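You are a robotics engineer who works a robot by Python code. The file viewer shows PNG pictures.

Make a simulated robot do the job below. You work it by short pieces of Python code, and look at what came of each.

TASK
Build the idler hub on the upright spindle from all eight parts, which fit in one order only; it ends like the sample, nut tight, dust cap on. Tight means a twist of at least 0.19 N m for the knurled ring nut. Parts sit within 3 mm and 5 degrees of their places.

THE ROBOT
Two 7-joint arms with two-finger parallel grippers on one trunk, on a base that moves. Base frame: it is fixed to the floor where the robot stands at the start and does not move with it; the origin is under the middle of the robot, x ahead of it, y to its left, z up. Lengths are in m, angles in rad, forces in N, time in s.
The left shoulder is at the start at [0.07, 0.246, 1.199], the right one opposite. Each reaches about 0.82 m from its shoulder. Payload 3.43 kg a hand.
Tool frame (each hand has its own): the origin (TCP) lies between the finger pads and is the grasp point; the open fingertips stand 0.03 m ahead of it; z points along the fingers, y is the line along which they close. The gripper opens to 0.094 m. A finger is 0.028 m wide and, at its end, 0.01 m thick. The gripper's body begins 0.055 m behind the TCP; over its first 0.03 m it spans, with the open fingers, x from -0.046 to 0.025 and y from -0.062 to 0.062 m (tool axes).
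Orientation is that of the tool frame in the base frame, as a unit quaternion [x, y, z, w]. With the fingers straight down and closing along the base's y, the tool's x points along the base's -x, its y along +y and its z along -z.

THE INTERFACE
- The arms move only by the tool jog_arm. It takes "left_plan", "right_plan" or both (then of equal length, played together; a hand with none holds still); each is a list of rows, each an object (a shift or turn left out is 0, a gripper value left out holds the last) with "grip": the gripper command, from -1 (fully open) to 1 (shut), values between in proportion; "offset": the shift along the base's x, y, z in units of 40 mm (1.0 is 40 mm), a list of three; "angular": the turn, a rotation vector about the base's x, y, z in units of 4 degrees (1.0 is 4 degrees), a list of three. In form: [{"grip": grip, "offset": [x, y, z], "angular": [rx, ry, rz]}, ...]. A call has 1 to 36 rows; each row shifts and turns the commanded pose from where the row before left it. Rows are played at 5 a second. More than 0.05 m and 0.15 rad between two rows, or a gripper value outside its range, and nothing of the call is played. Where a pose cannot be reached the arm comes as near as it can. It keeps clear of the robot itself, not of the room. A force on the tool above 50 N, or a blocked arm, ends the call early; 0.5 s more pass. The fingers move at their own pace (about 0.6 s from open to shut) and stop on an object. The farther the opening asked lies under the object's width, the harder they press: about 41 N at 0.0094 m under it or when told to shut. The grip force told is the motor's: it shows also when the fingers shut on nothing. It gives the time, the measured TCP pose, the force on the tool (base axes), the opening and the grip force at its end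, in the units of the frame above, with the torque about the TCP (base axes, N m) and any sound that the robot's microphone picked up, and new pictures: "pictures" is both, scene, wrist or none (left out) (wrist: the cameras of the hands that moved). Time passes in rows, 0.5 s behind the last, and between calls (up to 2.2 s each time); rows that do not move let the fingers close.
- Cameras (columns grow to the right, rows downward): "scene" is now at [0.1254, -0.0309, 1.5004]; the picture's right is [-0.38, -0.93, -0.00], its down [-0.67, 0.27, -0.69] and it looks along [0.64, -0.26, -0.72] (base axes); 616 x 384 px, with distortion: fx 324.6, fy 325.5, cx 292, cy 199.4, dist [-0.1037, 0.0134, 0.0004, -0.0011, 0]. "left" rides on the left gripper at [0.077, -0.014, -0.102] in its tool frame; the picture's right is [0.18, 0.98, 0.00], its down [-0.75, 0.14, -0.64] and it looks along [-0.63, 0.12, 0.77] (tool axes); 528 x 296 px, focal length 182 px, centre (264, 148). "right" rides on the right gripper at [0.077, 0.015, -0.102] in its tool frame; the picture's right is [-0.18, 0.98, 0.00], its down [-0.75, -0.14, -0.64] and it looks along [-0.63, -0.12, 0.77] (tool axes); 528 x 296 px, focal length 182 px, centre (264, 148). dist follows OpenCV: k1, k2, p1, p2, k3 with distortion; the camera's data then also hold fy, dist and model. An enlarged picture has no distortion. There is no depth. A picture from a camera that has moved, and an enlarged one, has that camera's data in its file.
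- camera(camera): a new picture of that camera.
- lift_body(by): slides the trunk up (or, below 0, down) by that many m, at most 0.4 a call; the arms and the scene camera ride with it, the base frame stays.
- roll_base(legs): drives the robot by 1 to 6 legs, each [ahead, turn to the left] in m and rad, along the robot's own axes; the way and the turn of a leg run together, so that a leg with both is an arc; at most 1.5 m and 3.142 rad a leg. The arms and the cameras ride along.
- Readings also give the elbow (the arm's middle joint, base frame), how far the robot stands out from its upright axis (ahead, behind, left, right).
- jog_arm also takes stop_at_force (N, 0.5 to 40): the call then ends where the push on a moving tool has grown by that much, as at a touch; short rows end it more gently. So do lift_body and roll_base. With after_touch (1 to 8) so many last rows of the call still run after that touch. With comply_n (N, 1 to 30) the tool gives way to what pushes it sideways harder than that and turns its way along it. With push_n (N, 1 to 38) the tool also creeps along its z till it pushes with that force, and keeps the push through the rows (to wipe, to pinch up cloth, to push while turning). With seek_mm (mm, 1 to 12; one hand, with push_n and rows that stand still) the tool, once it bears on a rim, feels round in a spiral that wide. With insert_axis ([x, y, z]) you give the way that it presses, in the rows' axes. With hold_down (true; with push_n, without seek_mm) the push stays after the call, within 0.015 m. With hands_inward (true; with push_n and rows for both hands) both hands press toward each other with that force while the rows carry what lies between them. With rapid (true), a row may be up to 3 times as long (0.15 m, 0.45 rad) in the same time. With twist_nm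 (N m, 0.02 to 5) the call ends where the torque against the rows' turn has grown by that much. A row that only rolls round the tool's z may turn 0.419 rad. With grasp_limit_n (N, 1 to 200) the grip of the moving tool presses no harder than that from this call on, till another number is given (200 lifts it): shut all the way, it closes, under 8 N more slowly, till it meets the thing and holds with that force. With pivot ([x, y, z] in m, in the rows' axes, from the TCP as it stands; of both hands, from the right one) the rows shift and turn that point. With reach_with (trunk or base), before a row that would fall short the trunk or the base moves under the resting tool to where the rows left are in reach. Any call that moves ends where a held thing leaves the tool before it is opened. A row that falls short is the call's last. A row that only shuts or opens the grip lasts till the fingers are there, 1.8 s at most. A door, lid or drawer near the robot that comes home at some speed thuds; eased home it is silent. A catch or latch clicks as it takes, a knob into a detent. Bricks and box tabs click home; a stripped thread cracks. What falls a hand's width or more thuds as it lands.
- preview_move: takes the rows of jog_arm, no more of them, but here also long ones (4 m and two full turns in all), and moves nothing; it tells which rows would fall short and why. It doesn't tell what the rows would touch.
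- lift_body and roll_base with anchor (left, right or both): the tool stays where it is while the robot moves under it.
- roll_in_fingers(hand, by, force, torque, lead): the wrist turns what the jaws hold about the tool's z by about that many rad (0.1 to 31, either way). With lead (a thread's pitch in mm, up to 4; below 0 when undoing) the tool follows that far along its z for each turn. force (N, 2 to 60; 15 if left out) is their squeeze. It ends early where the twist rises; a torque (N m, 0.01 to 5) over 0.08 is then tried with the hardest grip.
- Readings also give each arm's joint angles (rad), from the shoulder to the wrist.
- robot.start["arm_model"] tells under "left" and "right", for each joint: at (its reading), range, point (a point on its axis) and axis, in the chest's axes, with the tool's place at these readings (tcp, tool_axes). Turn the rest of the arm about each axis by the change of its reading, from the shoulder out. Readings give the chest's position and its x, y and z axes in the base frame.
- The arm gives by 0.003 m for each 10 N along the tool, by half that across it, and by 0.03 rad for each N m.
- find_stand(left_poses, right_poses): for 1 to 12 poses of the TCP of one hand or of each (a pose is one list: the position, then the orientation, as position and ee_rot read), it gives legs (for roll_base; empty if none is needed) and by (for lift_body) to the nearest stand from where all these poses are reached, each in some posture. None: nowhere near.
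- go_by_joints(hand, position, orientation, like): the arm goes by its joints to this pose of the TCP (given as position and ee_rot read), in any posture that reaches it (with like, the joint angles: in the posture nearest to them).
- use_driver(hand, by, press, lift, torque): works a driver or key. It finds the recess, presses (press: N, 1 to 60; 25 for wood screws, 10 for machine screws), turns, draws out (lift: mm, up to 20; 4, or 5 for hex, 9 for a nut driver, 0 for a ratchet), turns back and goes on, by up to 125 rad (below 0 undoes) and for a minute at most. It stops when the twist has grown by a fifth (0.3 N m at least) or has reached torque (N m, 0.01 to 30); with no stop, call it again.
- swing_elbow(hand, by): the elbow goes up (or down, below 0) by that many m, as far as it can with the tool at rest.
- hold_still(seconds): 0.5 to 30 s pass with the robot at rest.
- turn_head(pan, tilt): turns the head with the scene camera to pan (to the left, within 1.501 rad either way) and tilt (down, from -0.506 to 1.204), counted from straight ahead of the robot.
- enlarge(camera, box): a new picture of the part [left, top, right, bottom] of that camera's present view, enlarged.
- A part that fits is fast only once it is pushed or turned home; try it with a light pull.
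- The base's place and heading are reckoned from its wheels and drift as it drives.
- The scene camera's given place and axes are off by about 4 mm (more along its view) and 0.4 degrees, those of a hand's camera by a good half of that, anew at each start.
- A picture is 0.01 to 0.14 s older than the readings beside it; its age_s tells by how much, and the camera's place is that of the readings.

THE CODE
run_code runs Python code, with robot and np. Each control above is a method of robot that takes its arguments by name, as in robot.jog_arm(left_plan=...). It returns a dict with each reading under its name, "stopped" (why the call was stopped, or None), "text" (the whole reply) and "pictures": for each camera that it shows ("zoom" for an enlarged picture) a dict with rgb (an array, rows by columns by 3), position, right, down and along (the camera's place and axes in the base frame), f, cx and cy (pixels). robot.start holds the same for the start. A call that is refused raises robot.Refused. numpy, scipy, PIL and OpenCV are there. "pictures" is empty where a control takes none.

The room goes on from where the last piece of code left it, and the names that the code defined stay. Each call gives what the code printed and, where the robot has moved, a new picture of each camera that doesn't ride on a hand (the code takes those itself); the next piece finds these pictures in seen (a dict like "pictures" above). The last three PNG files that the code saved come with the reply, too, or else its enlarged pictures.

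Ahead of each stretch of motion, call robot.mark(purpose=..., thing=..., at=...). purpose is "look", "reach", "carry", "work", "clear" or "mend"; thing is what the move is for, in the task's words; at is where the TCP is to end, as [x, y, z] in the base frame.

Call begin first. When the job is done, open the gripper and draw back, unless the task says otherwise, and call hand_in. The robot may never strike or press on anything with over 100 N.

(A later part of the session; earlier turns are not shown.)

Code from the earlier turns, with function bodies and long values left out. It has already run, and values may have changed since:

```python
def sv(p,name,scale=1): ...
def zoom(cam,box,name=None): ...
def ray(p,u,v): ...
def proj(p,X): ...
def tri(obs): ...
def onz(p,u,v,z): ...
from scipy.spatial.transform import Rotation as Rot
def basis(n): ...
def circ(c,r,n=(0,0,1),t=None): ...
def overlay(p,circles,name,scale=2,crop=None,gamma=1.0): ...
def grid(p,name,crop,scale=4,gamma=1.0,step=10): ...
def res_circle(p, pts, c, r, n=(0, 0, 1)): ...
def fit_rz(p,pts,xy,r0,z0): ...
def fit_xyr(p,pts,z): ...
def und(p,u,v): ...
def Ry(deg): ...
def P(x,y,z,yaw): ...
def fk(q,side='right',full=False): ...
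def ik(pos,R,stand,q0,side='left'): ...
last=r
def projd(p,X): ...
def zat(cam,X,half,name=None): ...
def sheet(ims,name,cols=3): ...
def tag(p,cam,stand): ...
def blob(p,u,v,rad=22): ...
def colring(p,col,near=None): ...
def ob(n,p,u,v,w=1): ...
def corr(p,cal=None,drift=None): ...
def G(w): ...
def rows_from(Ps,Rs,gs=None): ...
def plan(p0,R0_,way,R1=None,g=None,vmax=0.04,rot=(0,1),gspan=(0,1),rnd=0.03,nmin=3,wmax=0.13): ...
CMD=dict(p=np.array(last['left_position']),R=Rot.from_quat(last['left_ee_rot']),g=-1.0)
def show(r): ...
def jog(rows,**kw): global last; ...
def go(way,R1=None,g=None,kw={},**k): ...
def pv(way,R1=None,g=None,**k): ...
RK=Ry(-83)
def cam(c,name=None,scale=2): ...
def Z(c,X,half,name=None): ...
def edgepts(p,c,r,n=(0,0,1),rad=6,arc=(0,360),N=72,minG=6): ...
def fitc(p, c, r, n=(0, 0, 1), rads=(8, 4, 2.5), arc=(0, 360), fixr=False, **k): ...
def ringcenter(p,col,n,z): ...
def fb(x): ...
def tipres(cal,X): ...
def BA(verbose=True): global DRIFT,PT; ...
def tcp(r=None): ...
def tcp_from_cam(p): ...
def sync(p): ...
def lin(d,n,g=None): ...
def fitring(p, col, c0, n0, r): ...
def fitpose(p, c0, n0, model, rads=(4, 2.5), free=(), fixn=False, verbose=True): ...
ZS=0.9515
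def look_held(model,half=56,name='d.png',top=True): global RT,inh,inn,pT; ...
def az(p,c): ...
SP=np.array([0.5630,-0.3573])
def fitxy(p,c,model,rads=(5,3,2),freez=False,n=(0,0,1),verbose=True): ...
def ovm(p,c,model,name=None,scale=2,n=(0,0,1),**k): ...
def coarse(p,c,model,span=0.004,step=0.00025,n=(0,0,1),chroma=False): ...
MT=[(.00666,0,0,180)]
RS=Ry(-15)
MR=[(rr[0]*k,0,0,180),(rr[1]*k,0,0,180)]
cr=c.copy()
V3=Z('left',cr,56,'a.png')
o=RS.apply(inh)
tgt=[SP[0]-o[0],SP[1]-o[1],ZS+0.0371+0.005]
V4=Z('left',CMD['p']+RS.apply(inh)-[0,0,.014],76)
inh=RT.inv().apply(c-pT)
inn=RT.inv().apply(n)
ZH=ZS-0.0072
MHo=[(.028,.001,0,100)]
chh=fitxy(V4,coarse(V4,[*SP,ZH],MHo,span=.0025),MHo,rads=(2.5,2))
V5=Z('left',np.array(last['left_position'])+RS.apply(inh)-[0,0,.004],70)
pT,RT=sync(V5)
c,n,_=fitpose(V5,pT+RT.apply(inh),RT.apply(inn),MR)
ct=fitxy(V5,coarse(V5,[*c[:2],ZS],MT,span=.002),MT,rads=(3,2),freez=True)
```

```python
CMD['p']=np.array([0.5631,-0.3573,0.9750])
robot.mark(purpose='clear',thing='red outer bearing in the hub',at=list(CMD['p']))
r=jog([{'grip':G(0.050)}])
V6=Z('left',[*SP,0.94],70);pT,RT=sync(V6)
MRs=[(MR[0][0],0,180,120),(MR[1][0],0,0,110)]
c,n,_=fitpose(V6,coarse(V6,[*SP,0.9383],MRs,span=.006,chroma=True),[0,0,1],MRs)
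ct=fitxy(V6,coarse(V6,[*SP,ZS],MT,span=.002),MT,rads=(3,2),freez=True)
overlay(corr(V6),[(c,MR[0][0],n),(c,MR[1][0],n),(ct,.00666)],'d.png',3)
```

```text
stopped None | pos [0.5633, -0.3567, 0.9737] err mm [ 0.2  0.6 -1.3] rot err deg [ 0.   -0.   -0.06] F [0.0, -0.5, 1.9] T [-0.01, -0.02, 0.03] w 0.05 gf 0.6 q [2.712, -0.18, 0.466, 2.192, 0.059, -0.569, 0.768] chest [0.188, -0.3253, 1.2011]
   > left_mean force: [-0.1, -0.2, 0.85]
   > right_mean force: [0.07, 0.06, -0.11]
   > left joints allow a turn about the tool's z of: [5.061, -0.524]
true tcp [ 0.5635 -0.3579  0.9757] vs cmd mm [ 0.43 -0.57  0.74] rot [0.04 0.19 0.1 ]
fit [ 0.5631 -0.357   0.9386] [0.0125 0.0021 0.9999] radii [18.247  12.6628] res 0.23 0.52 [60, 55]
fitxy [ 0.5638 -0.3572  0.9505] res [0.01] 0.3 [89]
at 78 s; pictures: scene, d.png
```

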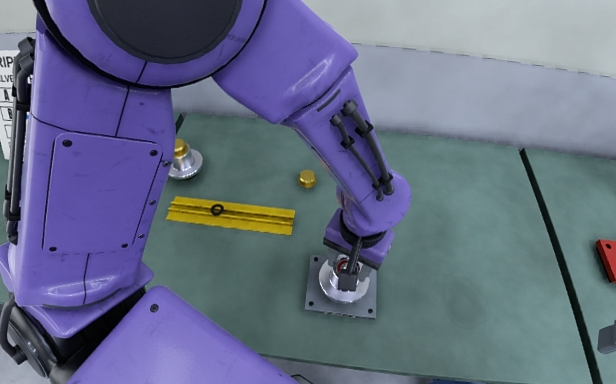

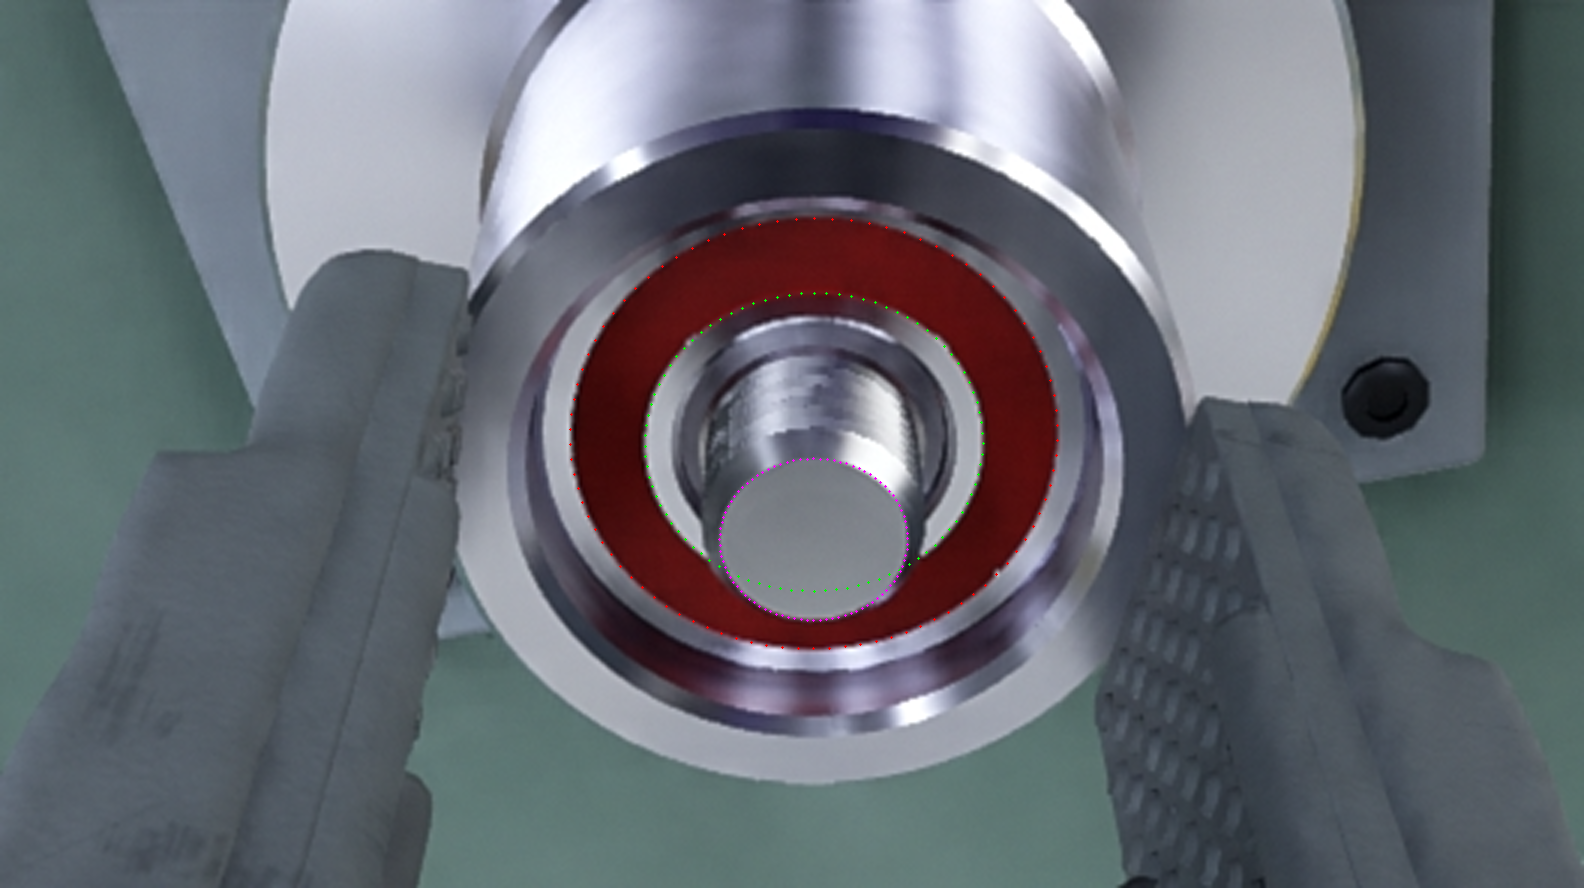

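```python
p=CMD['p'].copy();cw=PT['washer']+[0,0,-0.0005];hov=cw+[0,0,0.055]
rows=plan(p,CMD['R'],[[p[0],p[1],1.015],hov+[0,0,0.055],hov],RK,G(0.048),rot=(0.08,0.85),gspan=(0.25,0.7))
t=robot.preview_move(left_plan=rows)['text'];print(len(rows),t)
if 'every row' in t:
    robot.mark(purpose='reach',thing='black washer on the rack',at=list(cw+[0,0,0.0255]))
    r=jog(rows)
    W1=Z('left',cw,46);pT,RT=sync(W1);q=corr(W1)
    MW=[(.016,.0004,180,100),(.016,.0026,0,60),(.0084,.0003,0,70),(.0084,.0027,180,60)]
    c=coarse(W1,cw,MW,chroma=True);c=fitxy(W1,c,MW);c2=fitxy(W1,c,MW,freez=True)
    ovm(W1,c,MW,'d.png',3)
    Sh=Z('scene',[*SP,.93],44,'b.png')
```

```text
15 every row is in reach
stopped None | pos [0.6695, -0.0398, 0.9192] err mm [ 1.4  1.5 -0.2] rot err deg [ 0.26 -0.23 -0.19] F [1.2, -0.3, 0.3] T [0.01, 0.02, 0.01] w 0.0499 gf 0.1 q [2.738, 0.719, -0.33, 2.133, -0.85, -0.644, -0.688] chest [0.1888, -0.3235, 1.2013]
   > left joints allow a turn about the tool's z of: [2.618, -5.236]
true tcp [ 0.6687 -0.0417  0.9195] vs cmd mm [ 0.6  -0.46  0.12] rot [ 0.23 -0.28 -0.14]
fitxy [ 0.6674 -0.0419  0.8644] res [0.39, -0.15, 0.72, -0.46] 1.02 [50, 28, 35, 30]
fitxy [ 0.6674 -0.0419  0.8643] res [0.47, -0.05, 0.73, -0.45] 1.02 [50, 28, 35, 30]
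at 81 s; pictures: scene, d.png, b.png
```

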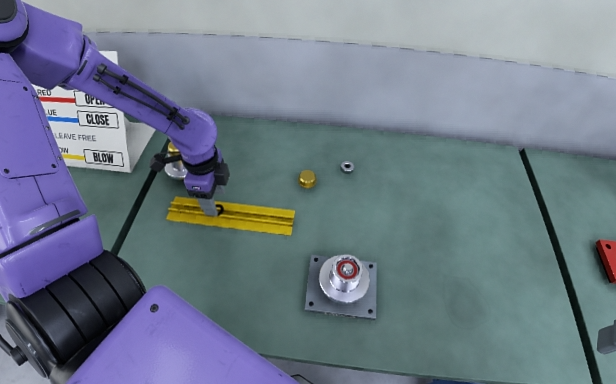

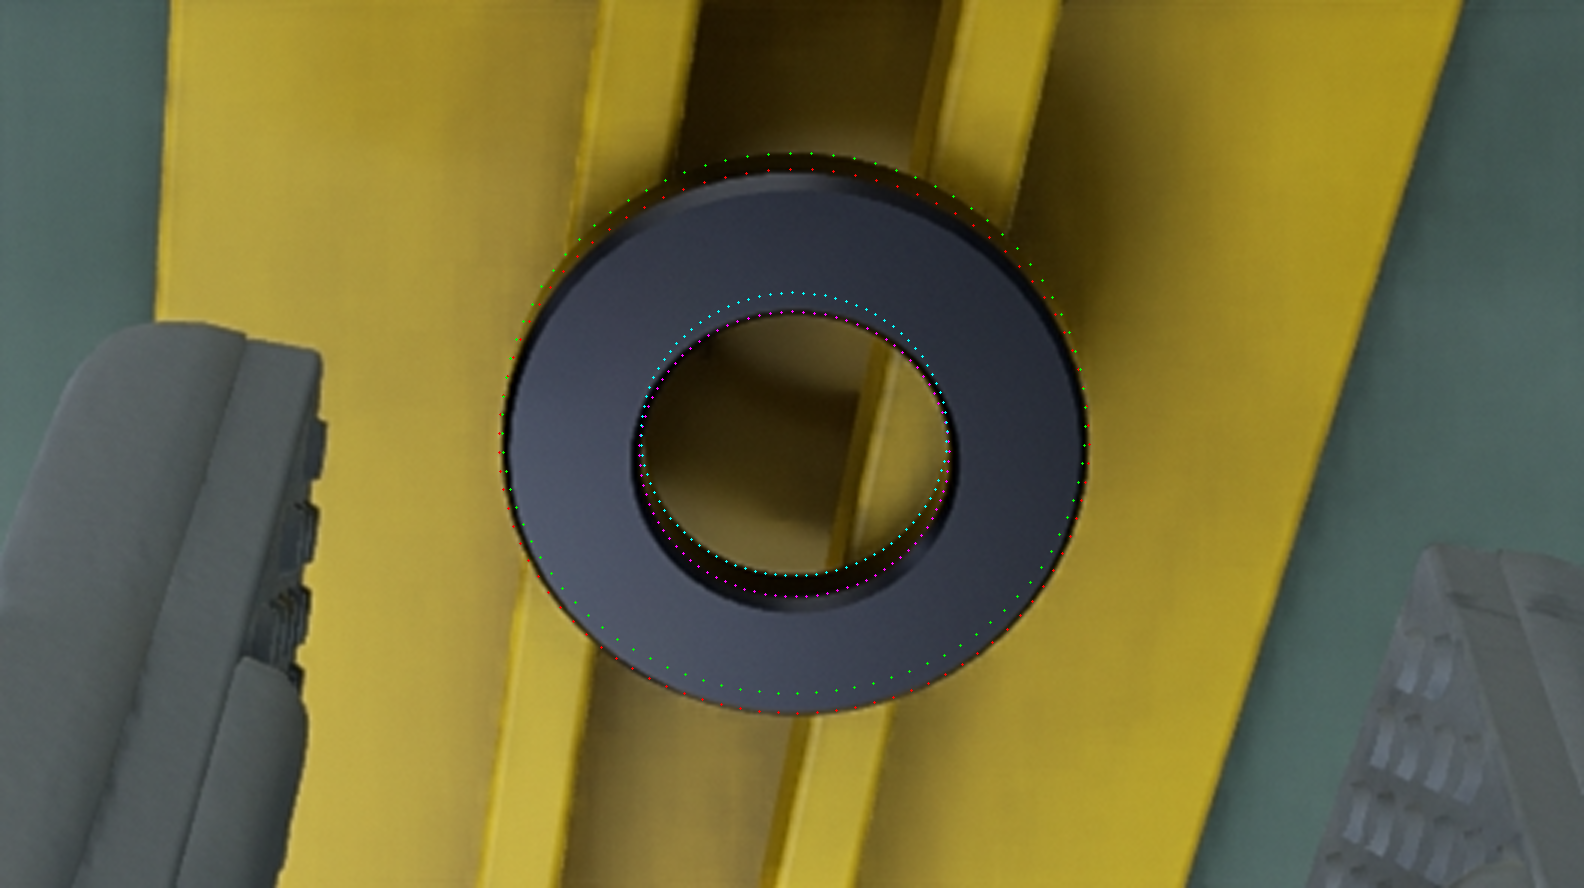

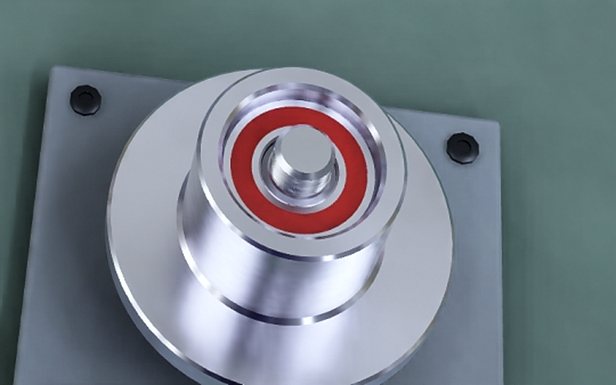

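```python
cw=c.copy();CMD['p']=pT.copy()
r=go([cw+[-0.0004,0,0.0253]],Rot.from_rotvec(np.radians([-0.15,0.2,0]))*CMD['R'],g=G(0.043),vmax=0.014)
W2=Z('left',cw,50);pT,RT=sync(W2);c=fitxy(W2,coarse(W2,cw,MW,chroma=True),MW,freez=True);rel=RT.inv().apply(c-pT);print('rel',rel)
if -0.0006<rel[1]<0.002 and abs(rel[0])<0.003 and 0.0238<rel[2]<0.0263:
    r=jog([{'grip':1.0}],grasp_limit_n=25)
    W3=Z('left',cw,50);pT,RT=sync(W3);c=fitxy(W3,coarse(W3,c,MW,span=.003,chroma=True),MW,freez=True);inh=RT.inv().apply(c-pT);inn=RT.inv().apply([0,0,1.]);print('rel',inh,inn)
    ovm(W3,c,MW,'d.png',3)
```

```text
stopped None | pos [0.6673, -0.0406, 0.8898] err mm [0.3 1.3 0.1] rot err deg [ 0.22  0.05 -0.11] F [0.0, -0.6, -1.0] T [-0.02, -0.02, -0.01] w 0.0435 gf 0.0 q [2.611, 0.731, -0.291, 2.094, -0.904, -0.569, -0.674] chest [0.1889, -0.3236, 1.2013]
   > left joints allow a turn about the tool's z of: [2.618, -5.411]
true tcp [ 0.6679 -0.0416  0.889 ] vs cmd mm [ 0.87  0.28 -0.74] rot [ 0.25  0.08 -0.18]
fitxy [ 0.6677 -0.0413  0.8644] res [0.47, 0.02, -0.01, -0.55] 0.8 [50, 29, 35, 30]
rel [ 0.0003 -0.0001  0.0246]
stopped None | pos [0.6688, -0.04, 0.8889] err mm [ 1.8  1.9 -0.8] rot err deg [-0.02 -0.05 -0.19] F [-0.3, -0.6, -1.1] T [-0.01, -0.01, -0.01] w 0.0309 gf 21.8 q [2.616, 0.738, -0.297, 2.094, -0.904, -0.567, -0.682] chest [0.1891, -0.324, 1.2013]
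   > left_mean force: [0.1, 0.11, 0.34]
   > right_mean force: [0.27, -0.41, 0.16]
   > left joints allow a turn about the tool's z of: [2.618, -5.411]
true tcp [ 0.6678 -0.0413  0.8893] vs cmd mm [ 0.72  0.58 -0.44] rot [-0.04  0.03 -0.14]
fitxy [ 0.6679 -0.0419  0.8651] res [0.34, 0.01, -0.55, -0.69] 0.9 [44, 26, 35, 30]
rel [-0.0005  0.0002  0.0242] [-0.0028 -0.0044 -1.    ]
at 83 s; pictures: scene, d.png
```

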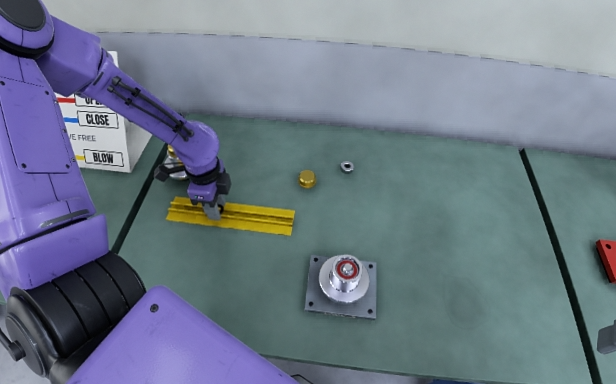

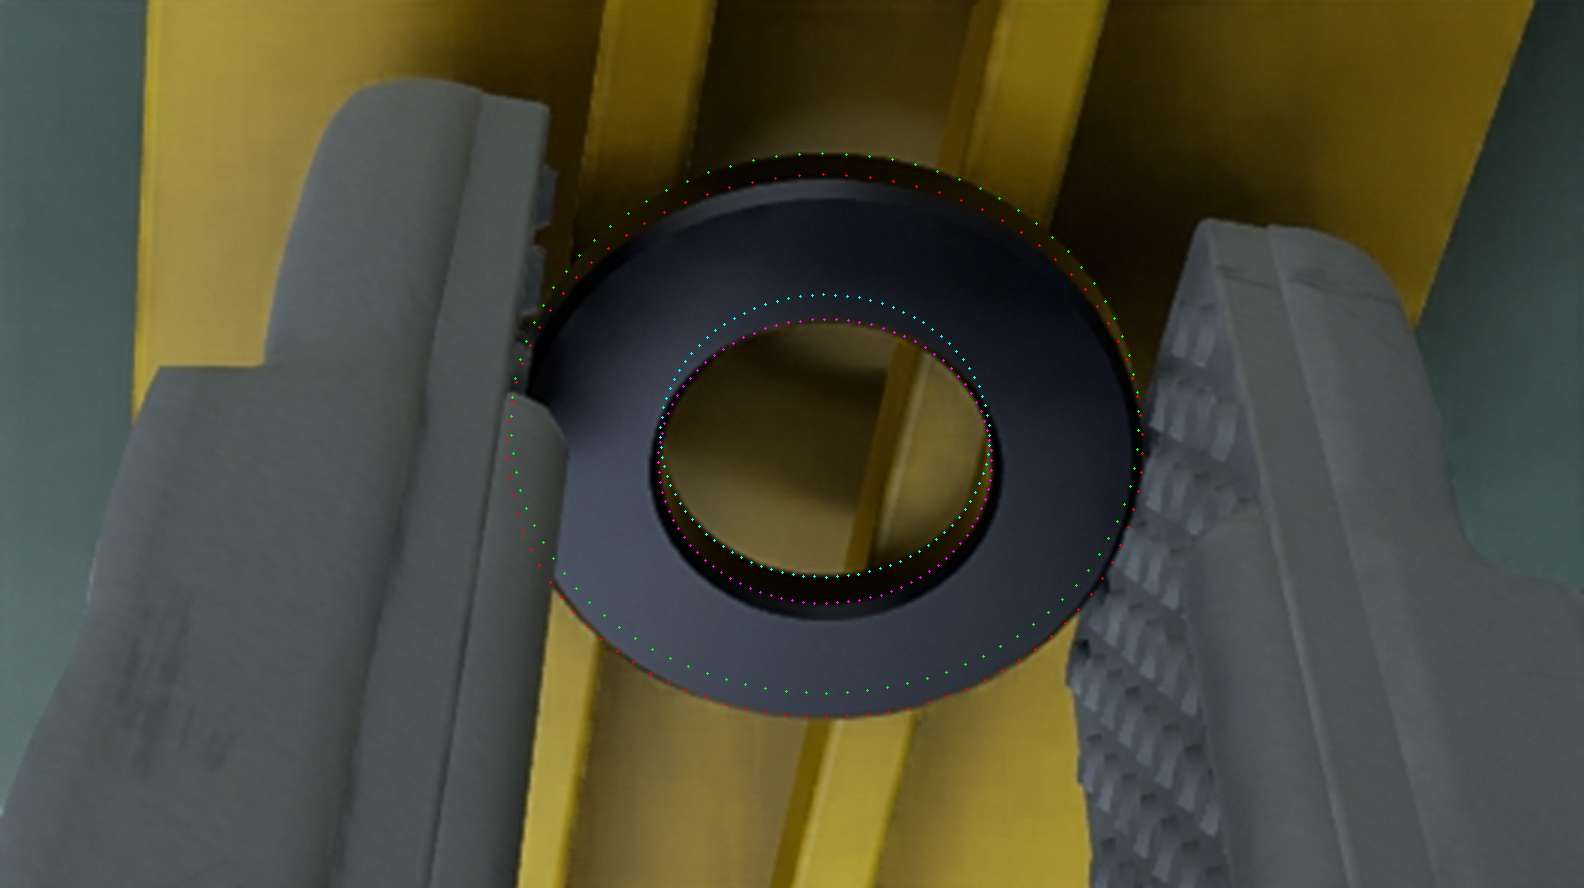

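```python
inh=np.array([-0.0006,0.0002,0.0244]);CMD['p']=pT.copy();ZS=0.9510;SP=np.array([0.5632,-0.3573])
o=RT.apply(inh);tgt=[SP[0]-o[0],SP[1]-o[1],ZS+0.0276+0.0045]
robot.mark(purpose='carry',thing='washer onto the spindle',at=[tgt[0],tgt[1],0.975])
r=go([CMD['p']+[0,0,0.06],[tgt[0]+0.02,tgt[1]+0.07,1.003],[tgt[0],tgt[1],1.003],tgt])
W4=Z('left',CMD['p']+RT.apply(inh)-[0,0,.01],66);pT,RT=sync(W4);n=RT.apply(inn)
c=fitxy(W4,pT+RT.apply(inh),MW,rads=(3,2),n=n);print(RT.inv().apply(c-pT),n)
chh=fitxy(W4,coarse(W4,[*SP,ZH],MHo,span=.0025),MHo,rads=(2.5,2))
MT2=[(.00666,0,180,80)];ct=fitxy(W4,[*chh[:2],ZS],MT2,rads=(3,2))
overlay(corr(W4),[(c-n*.0004,.016,n),(c-n*.0003,.0084,n),(chh-[0,0,.001],.028),(ct,.00666),([*chh[:2],0.9385],MR[0][0])],'d.png',3)
```

```text
stopped None | pos [0.5626, -0.3554, 0.9829] err mm [-0.4  1.2 -0.2] rot err deg [-0.11  0.03 -0.19] F [0.1, -0.7, -0.5] T [0.02, 0.0, -0.03] w 0.0309 gf 22.3 q [2.623, 0.038, 0.548, 2.203, -0.377, -0.663, -0.023] chest [0.1891, -0.3236, 1.2008]
   > left joints allow a turn about the tool's z of: [3.84, -1.745]
true tcp [ 0.5641 -0.3573  0.9837] vs cmd mm [ 1.04 -0.65  0.61] rot [-0.15  0.01 -0.17]
fitxy [ 0.5643 -0.3581  0.9593] res [-0.01, 0.04, -0.24, -0.27] 0.78 [47, 28, 35, 30]
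[-0.0007  0.0002  0.0244] [-0.0004  0.0019  1.    ]
fitxy [ 0.564  -0.3595  0.9443] res [0.43] 1.33 [41]
fitxy [ 0.5641 -0.3585  0.951 ] res [0.02] 0.2 [40]
at 87 s; pictures: scene, d.png
```

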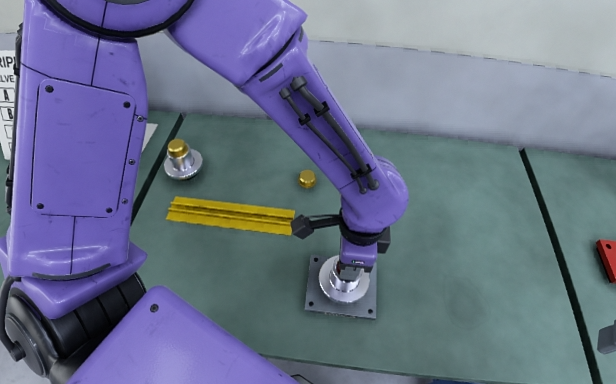

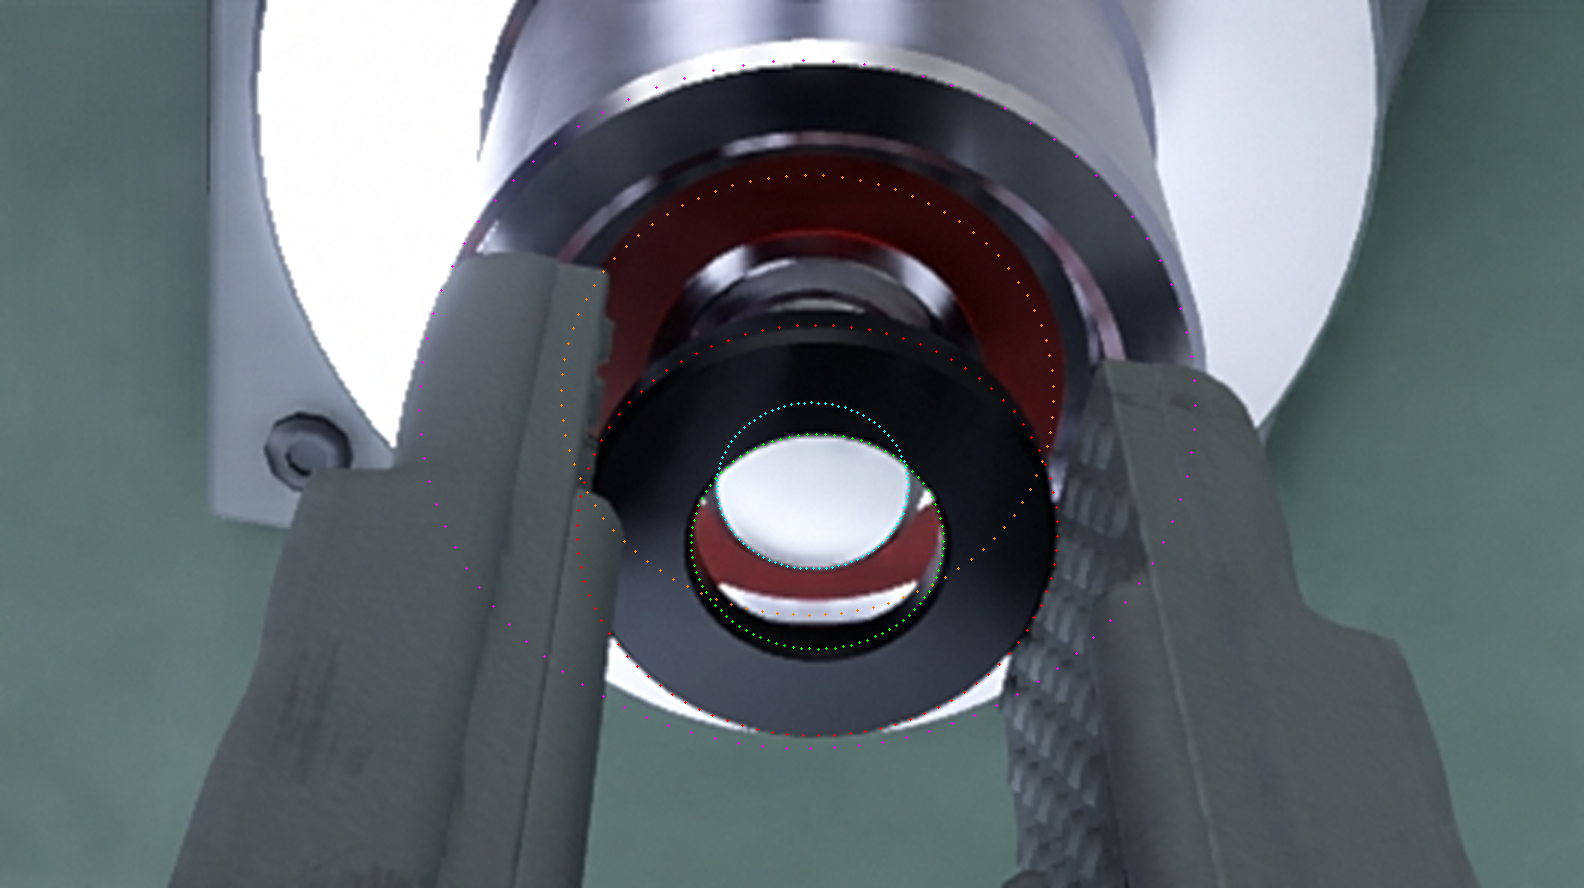

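```python
CMD['p']=pT.copy()
r=jog(lin([-0.0002,-0.0001,-0.003],1)+lin([0,0,-0.009],4),stop_at_force=5)
W5=Z('left',np.array(last['left_position'])+RT.apply(inh),60);pT,RT=sync(W5);n=RT.apply(inn)
c=fitxy(W5,pT+RT.apply(inh),MW[:2],rads=(3,2),n=n);print(RT.inv().apply(c-pT),n)
ct=fitxy(W5,coarse(W5,[*c[:2],ZS],MT,span=.002),MT,rads=(3,2),freez=True)
overlay(corr(W5),[(c-n*.0004,.016,n),(ct,.00666)],'d.png',3)
```

```text
stopped stopped in row 5 (left hand): the force on the tool changed by as much as was asked; the commanded pose now lies on the row's line, as far along as the tool got | pos [0.5615, -0.3544, 0.9754] err mm [-2.4  3.   3.7] rot err deg [-0.02 -0.05 -0.19] F [0.1, -0.1, 0.6] T [-0.01, -0.02, -0.02] w 0.0309 gf 21.7 q [2.608, 0.021, 0.541, 2.203, -0.389, -0.635, -0.023] chest [0.1889, -0.3243, 1.201]
   > left joints allow a turn about the tool's z of: [3.84, -1.745]
   > stopped in row 5 (left hand): the force on the tool changed by as much as was asked; the commanded pose now lies on the row's line, as far along as the tool got
true tcp [ 0.5604 -0.3563  0.9757] vs cmd mm [-3.44  1.06  4.  ] rot [-0.01  0.03 -0.17]
fitxy [ 0.5607 -0.3572  0.9513] res [0.39, 0.93] 1.07 [45, 15]
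[-0.0008  0.0002  0.0244] [ 0.     -0.0006  1.    ]
fitxy [ 0.5614 -0.3572  0.9513] res [-0.03] 0.23 [90]
at 88 s; pictures: scene, d.png
```

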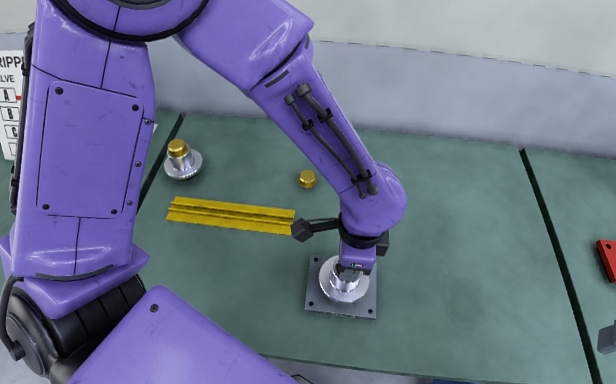

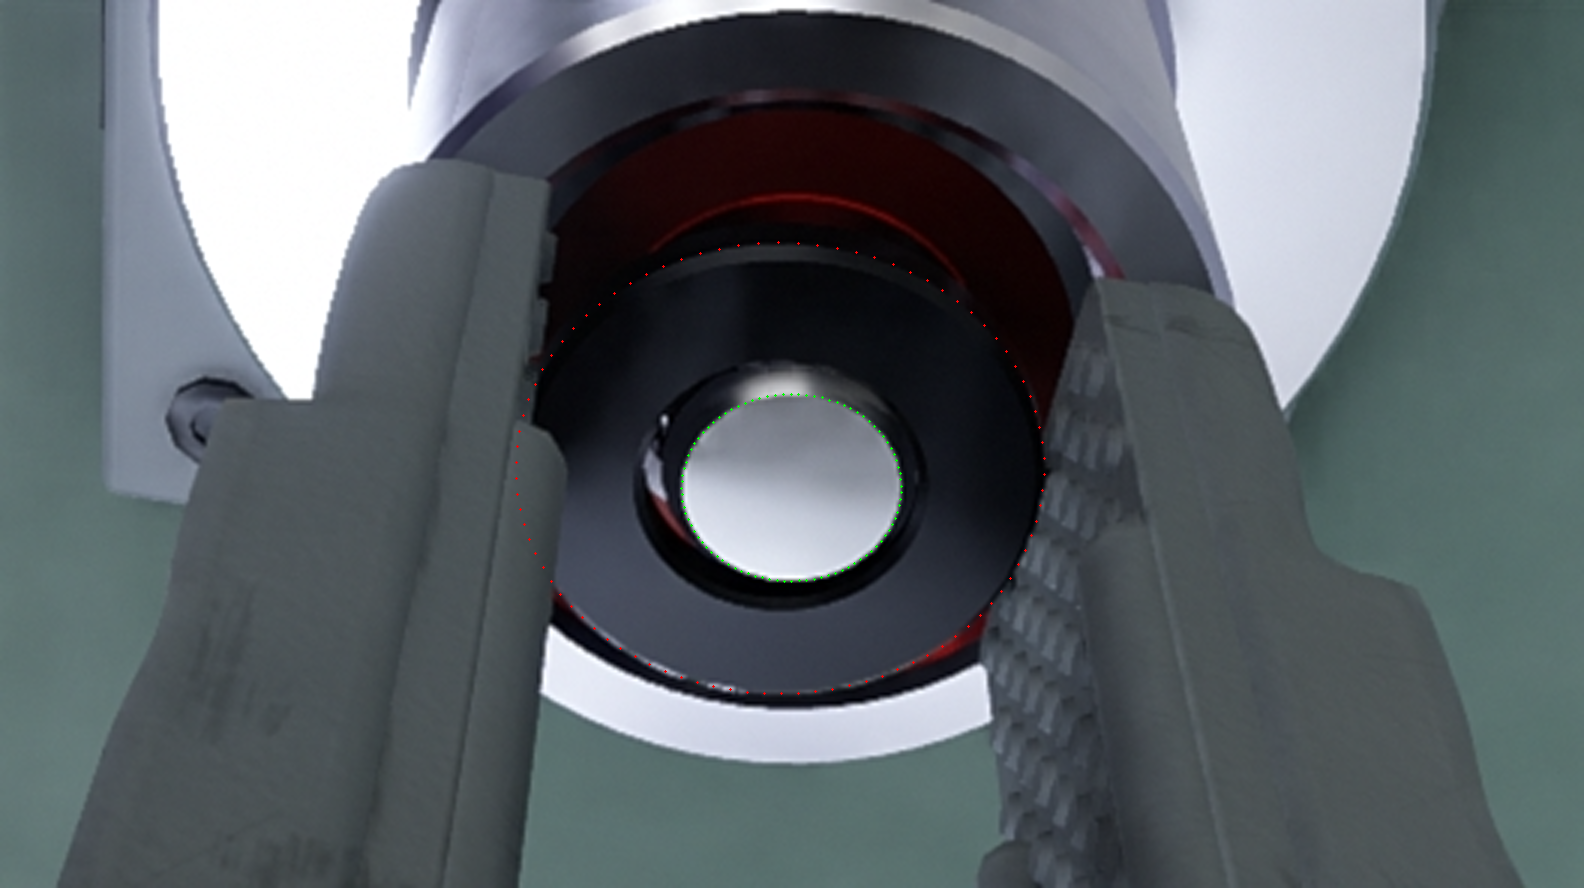

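```python
CMD['p']=np.array([0.5622,-0.3564,0.9752])
robot.mark(purpose='clear',thing='washer on the spindle',at=list(CMD['p']))
r=jog(lin([0.0005,0,0],1)+[{'grip':G(0.042)}])
W6=Z('left',[*SP,0.943],66);pT,RT=sync(W6)
ct=fitxy(W6,coarse(W6,[*SP,ZS],MT,span=.003),MT,rads=(3,2),freez=True)
overlay(corr(W6),[([*ct[:2],ct[2]-.0097],.016),(ct,.00666),([*ct[:2],ct[2]-.0125],MR[0][0])],'d.png',3,gamma=.7)
```

```text
stopped None | pos [0.5637, -0.3557, 0.9752] err mm [1.  0.7 0. ] rot err deg [-0.1  -0.13 -0.19] F [-0.1, -0.4, 0.0] T [-0.02, -0.02, 0.01] w 0.0418 gf 0.2 q [2.608, 0.021, 0.539, 2.199, -0.389, -0.635, -0.024] chest [0.189, -0.3244, 1.2011]
   > left joints allow a turn about the tool's z of: [3.84, -1.745]
true tcp [ 0.5629 -0.3566  0.9757] vs cmd mm [ 0.16 -0.25  0.55] rot [ 0.02 -0.13 -0.28]
fitxy [ 0.5629 -0.358   0.9507] res [0.01] 0.24 [89]
at 89 s; pictures: scene, d.png
```

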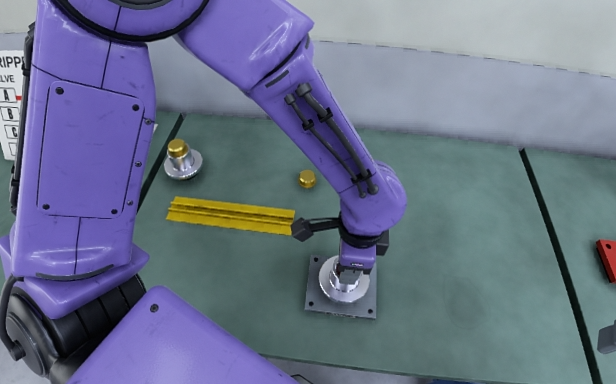

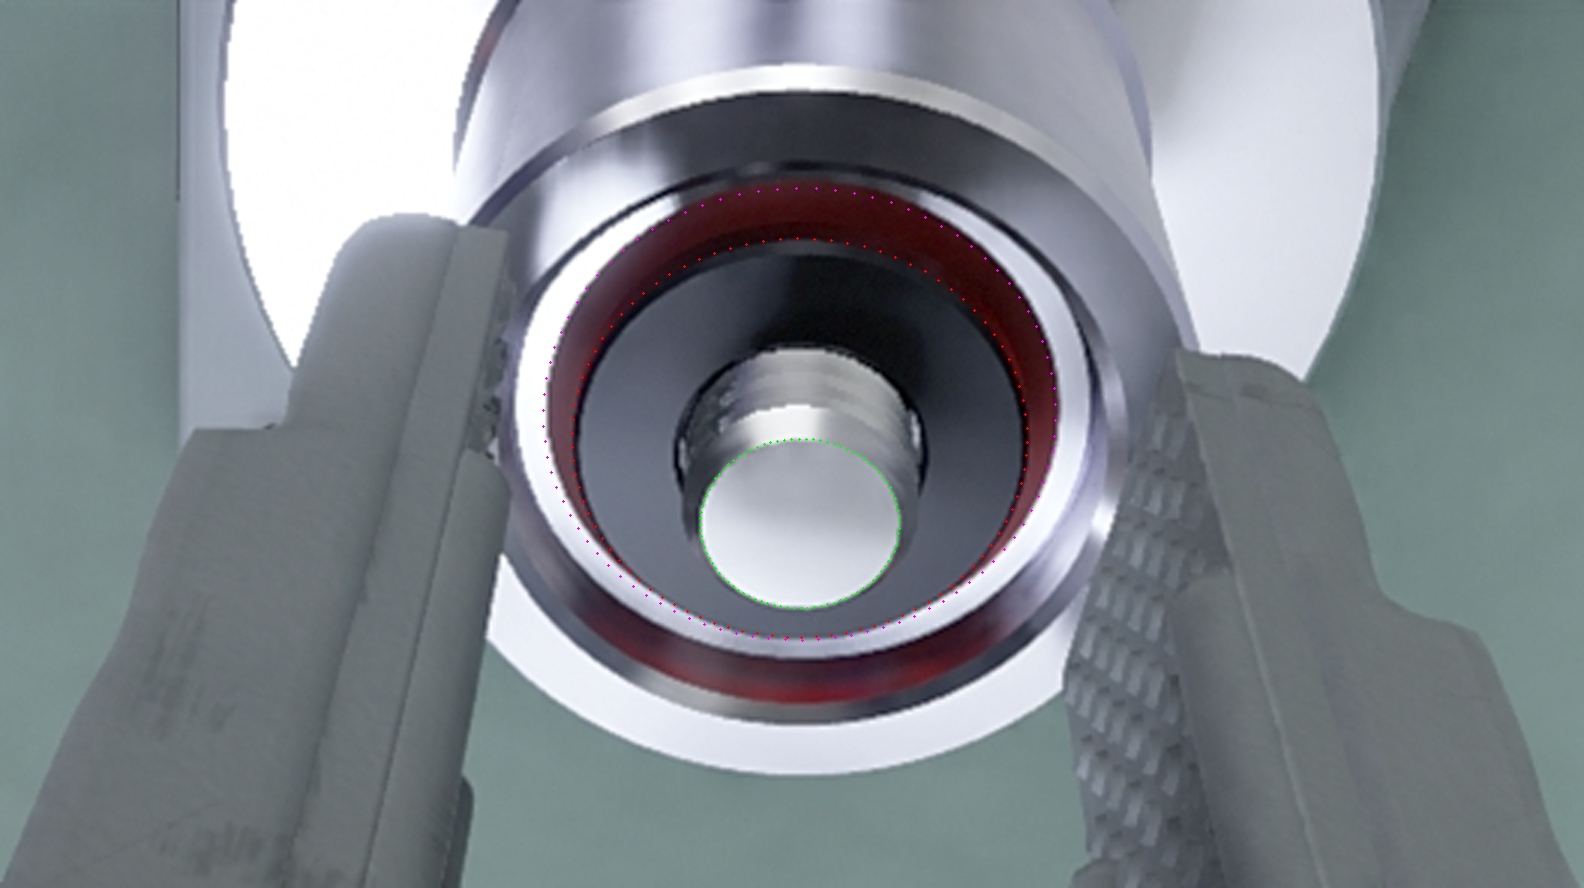

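```python
CMD['p']=np.array([0.5632,-0.3563,0.9754]);p=CMD['p'].copy();cn=PT['nut']+[0.0,0,-0.0005];hov=cn+[0,0,0.052];RS=Ry(-15)
rows=plan(p,CMD['R'],[[p[0],p[1],1.012],hov+[0,0,0.055],hov],RS,G(0.052),rot=(0.08,0.85),gspan=(0.25,0.7))
t=robot.preview_move(left_plan=rows)['text'];print(len(rows),t)
if 'every row' in t:
    robot.mark(purpose='reach',thing='knurled ring nut',at=list(cn+[0,0,0.022]))
    r=jog(rows)
    N1=Z('left',cn-[0,0,.004],46);pT,RT=sync(N1);q=corr(N1)
    MN=[(.0088,0,0,180),(.0155,0,0,180)]
    c=coarse(N1,cn,MN);print(c)
    overlay(q,[(c,.0088),(c,.0155),(c-[0,0,.014],.017)],'d.png',3)
    Sh=Z('scene',[*SP,.93],44,'b.png')
```

```text
15 every row is in reach
stopped None | pos [0.8833, -0.3159, 0.913] err mm [ 0.5 -0.8 -1.9] rot err deg [ 0.1  -0.13 -0.17] F [-0.5, 0.0, -0.4] T [0.0, 0.0, 0.03] w 0.0521 gf 0.2 q [1.848, 0.03, 0.161, 0.831, 0.141, -1.208, 0.494] chest [0.1891, -0.3244, 1.2011]
   > left joints allow a turn about the tool's z of: [3.84, -2.618]
true tcp [ 0.8821 -0.3156  0.9137] vs cmd mm [-0.63 -0.48 -1.25] rot [ 0.06 -0.06 -0.17]
[ 0.882  -0.3146  0.8629]
at 92 s; pictures: scene, d.png, b.png
```

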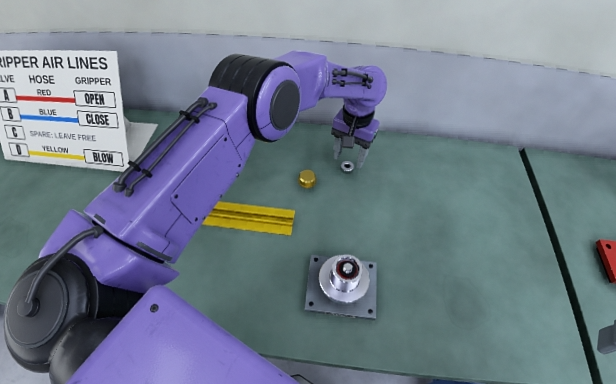

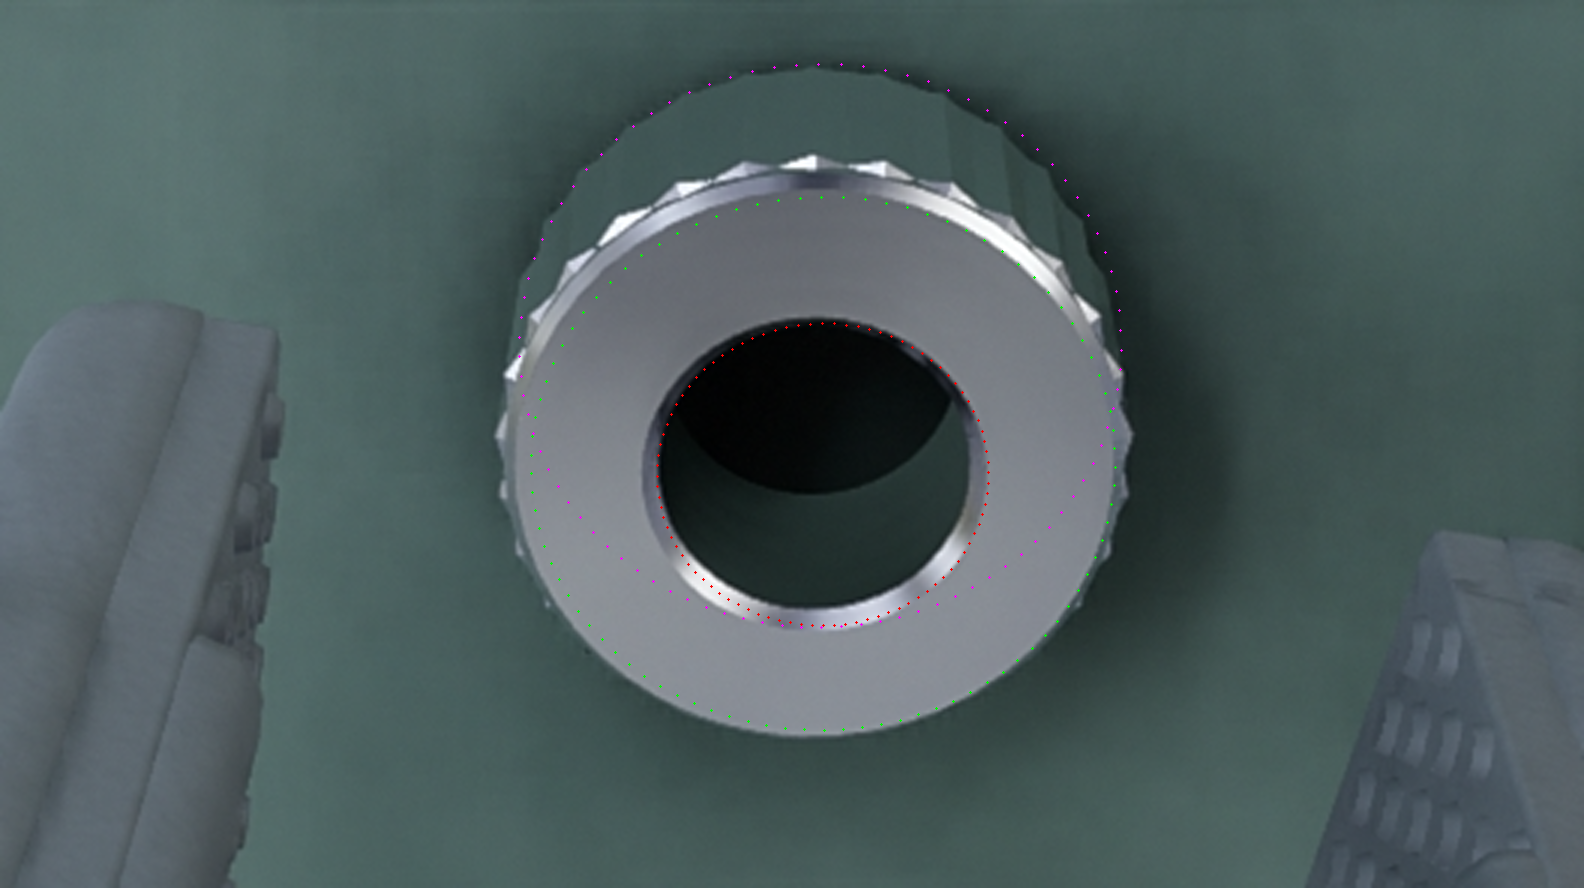

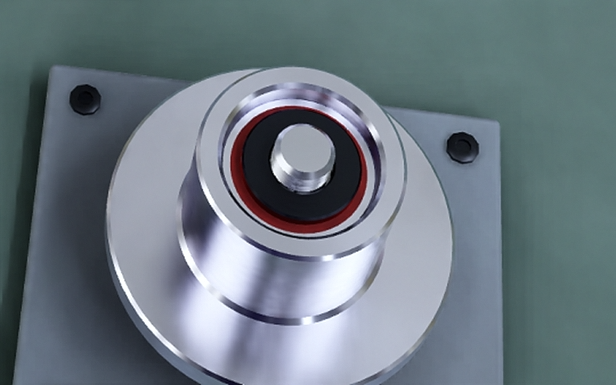

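```python
MN=[(.0092,0,0,180),(.01595,0,180,110)]
cn=fitxy(N1,onz(q,814.5/3,473/3,0.8629),MN,rads=(3,2));fitxy(N1,cn,MN,rads=(2,),freez=True)
BIAS=np.array([-0.0004,0.00025,0]);CMD['p']=pT.copy()
r=go([cn-RT.apply(BIAS)+[0,0,0.0220]],g=G(0.045),vmax=0.014)
N2=Z('left',cn,50);pT,RT=sync(N2);c=fitxy(N2,coarse(N2,pT+RT.apply(BIAS+[0,0,.022]),MN,span=.003),MN,rads=(3,2),freez=True);rel=RT.inv().apply(c-pT);print('rel',rel)
ovm(N2,c,MN,'d.png',3)
```

```text
fitxy [ 0.882  -0.3151  0.8629] res [-0.35, -0.3] 0.51 [87, 54]
fitxy [ 0.8824 -0.3151  0.8622] res [-0.06, 0.03] 0.21 [87, 54]
stopped None | pos [0.882, -0.3143, 0.8857] err mm [0.4 0.9 0.8] rot err deg [ 0.1  -0.13 -0.17] F [0.4, 0.8, 0.2] T [0.01, 0.0, 0.02] w 0.0457 gf 0.0 q [1.777, 0.024, 0.155, 0.782, 0.134, -1.176, 0.48] chest [0.189, -0.3244, 1.2011]
   > left joints allow a turn about the tool's z of: [3.84, -2.618]
true tcp [ 0.8821 -0.3166  0.8867] vs cmd mm [ 0.51 -1.4   1.76] rot [ 0.04 -0.12 -0.16]
fitxy [ 0.8831 -0.3164  0.8637] res [-0.05, 0.19] 0.26 [86, 55]
rel [-0.0009  0.0005  0.023 ]
at 94 s; pictures: scene, d.png
```

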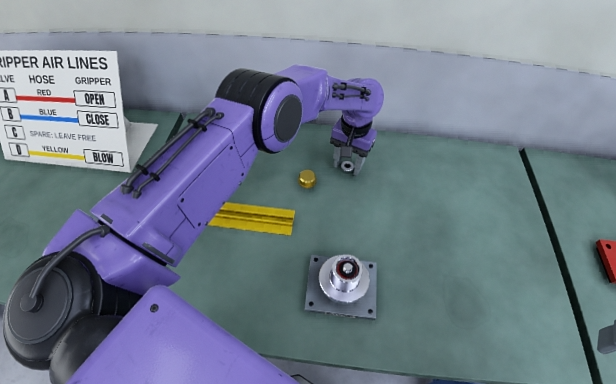

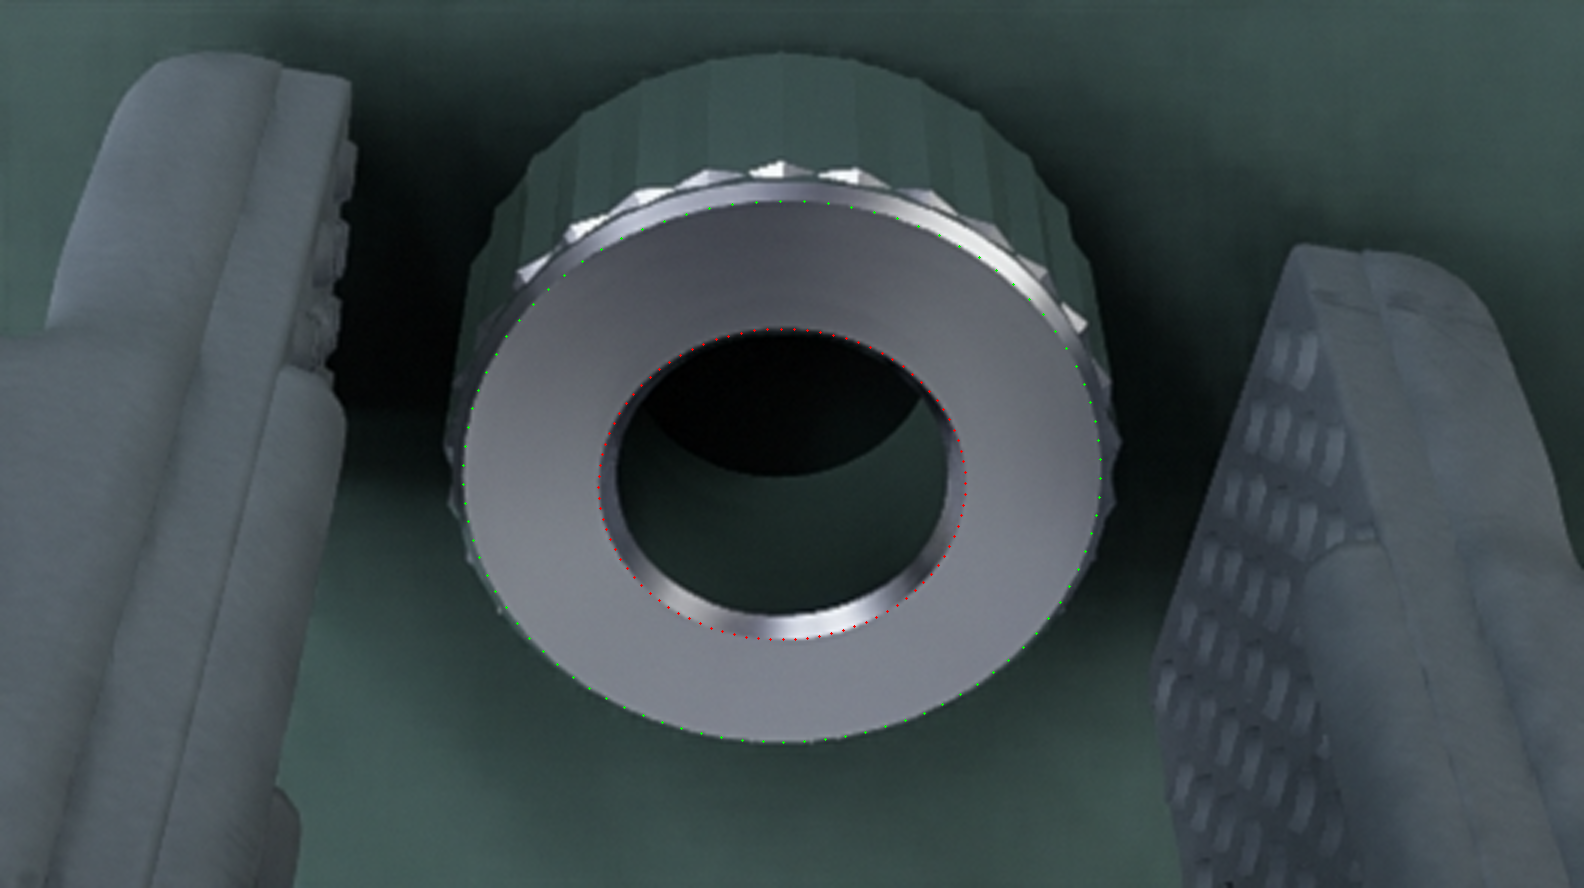

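```python
r=jog(lin([0.0003,0.0001,-0.0006],1,G(0.040))+[{'grip':1.0}],grasp_limit_n=30)
N3=Z('left',cn,50);pT,RT=sync(N3);MN2=[(.0092,0,0,180),(.01595,0,180,55),(.01595,0,0,55)]
c=fitxy(N3,coarse(N3,pT+RT.apply(rel),MN2,span=.0015),MN2,rads=(3,2),freez=True);inh=RT.inv().apply(c-pT);inn=RT.inv().apply([0,0,1.]);print('in hand',inh,inn)
if 0.030<last['left_width']<0.036:
    CMD['p']=np.array([0.8820,-0.3151,0.8852])
    o=RT.apply(inh);tgt=[SP[0]-o[0],SP[1]-o[1],ZS+inh[2]+0.014+0.005]
    robot.mark(purpose='carry',thing='knurled ring nut onto the thread',at=[tgt[0],tgt[1],0.985])
    r=go([CMD['p']+[0,0,0.06],[tgt[0]+0.07,tgt[1]+0.01,1.01],[tgt[0],tgt[1],1.01],tgt])
    N4=Z('left',CMD['p']+RT.apply(inh)-[0,0,.014],72);pT,RT=sync(N4);n=RT.apply(inn)
    c=fitxy(N4,pT+RT.apply(inh),MN2,rads=(3,2),n=n);print(RT.inv().apply(c-pT),n)
    MHH=[(.028,.001,0,90),(.027,0,0,90),(.0224,0,0,90),(MR[0][0],.006,0,80)]
    chh=fitxy(N4,coarse(N4,[*SP,ZH],MHH,span=.003),MHH,rads=(2.5,2))
    ct=fitxy(N4,[*chh[:2],ZS],[(.00666,0,180,55)],rads=(4,2))
    overlay(corr(N4),[(c,.0092,n),(ct,.00666)]+[(chh-[0,0,m[1]],m[0]) for m in MHH],'d.png',3)
```

```text
stopped None | pos [0.8817, -0.3145, 0.8835] err mm [-0.2  0.6 -0.8] rot err deg [ 0.1  -0.13 -0.17] F [-0.9, 0.3, 0.0] T [0.0, -0.03, 0.04] w 0.0319 gf 24.6 q [1.772, 0.023, 0.155, 0.777, 0.134, -1.178, 0.482] chest [0.1889, -0.3244, 1.2011]
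   > left joints allow a turn about the tool's z of: [3.84, -2.618]
true tcp [ 0.8818 -0.3152  0.8832] vs cmd mm [-0.09 -0.13 -1.11] rot [ 0.18 -0.01 -0.15]
fitxy [ 0.8829 -0.3151  0.8611] res [-0.07, 0.18, -0.02] 0.27 [83, 27, 26]
in hand [-0.001   0.0004  0.0221] [ 0.0007  0.0031 -1.    ]
stopped None | pos [0.5632, -0.3569, 0.9929] err mm [1.1 0.6 0.8] rot err deg [ 0.1  -0.13 -0.17] F [-0.3, -0.3, -0.4] T [0.01, 0.03, 0.0] w 0.0319 gf 24.8 q [2.772, -0.182, 0.471, 2.201, 0.126, -0.616, 0.737] chest [0.1878, -0.3229, 1.2017]
   > left joints allow a turn about the tool's z of: [5.061, -0.698]
true tcp [ 0.5626 -0.3587  0.9929] vs cmd mm [ 0.54 -1.23  0.83] rot [ 0.08  0.   -0.21]
fitxy [ 0.5637 -0.3586  0.9708] res [-0.2, -0.2, -0.05] 0.36 [90, 27, 27]
[-0.0009  0.0004  0.0221] [0.0002 0.0018 1.    ]
fitxy [ 0.5633 -0.358   0.9443] res [0.25, 0.01, -0.48, 0.26] 0.52 [41, 38, 40, 40]
fitxy [ 0.5636 -0.3579  0.951 ] res [0.03] 0.6 [27]
at 98 s; pictures: scene, d.png
```

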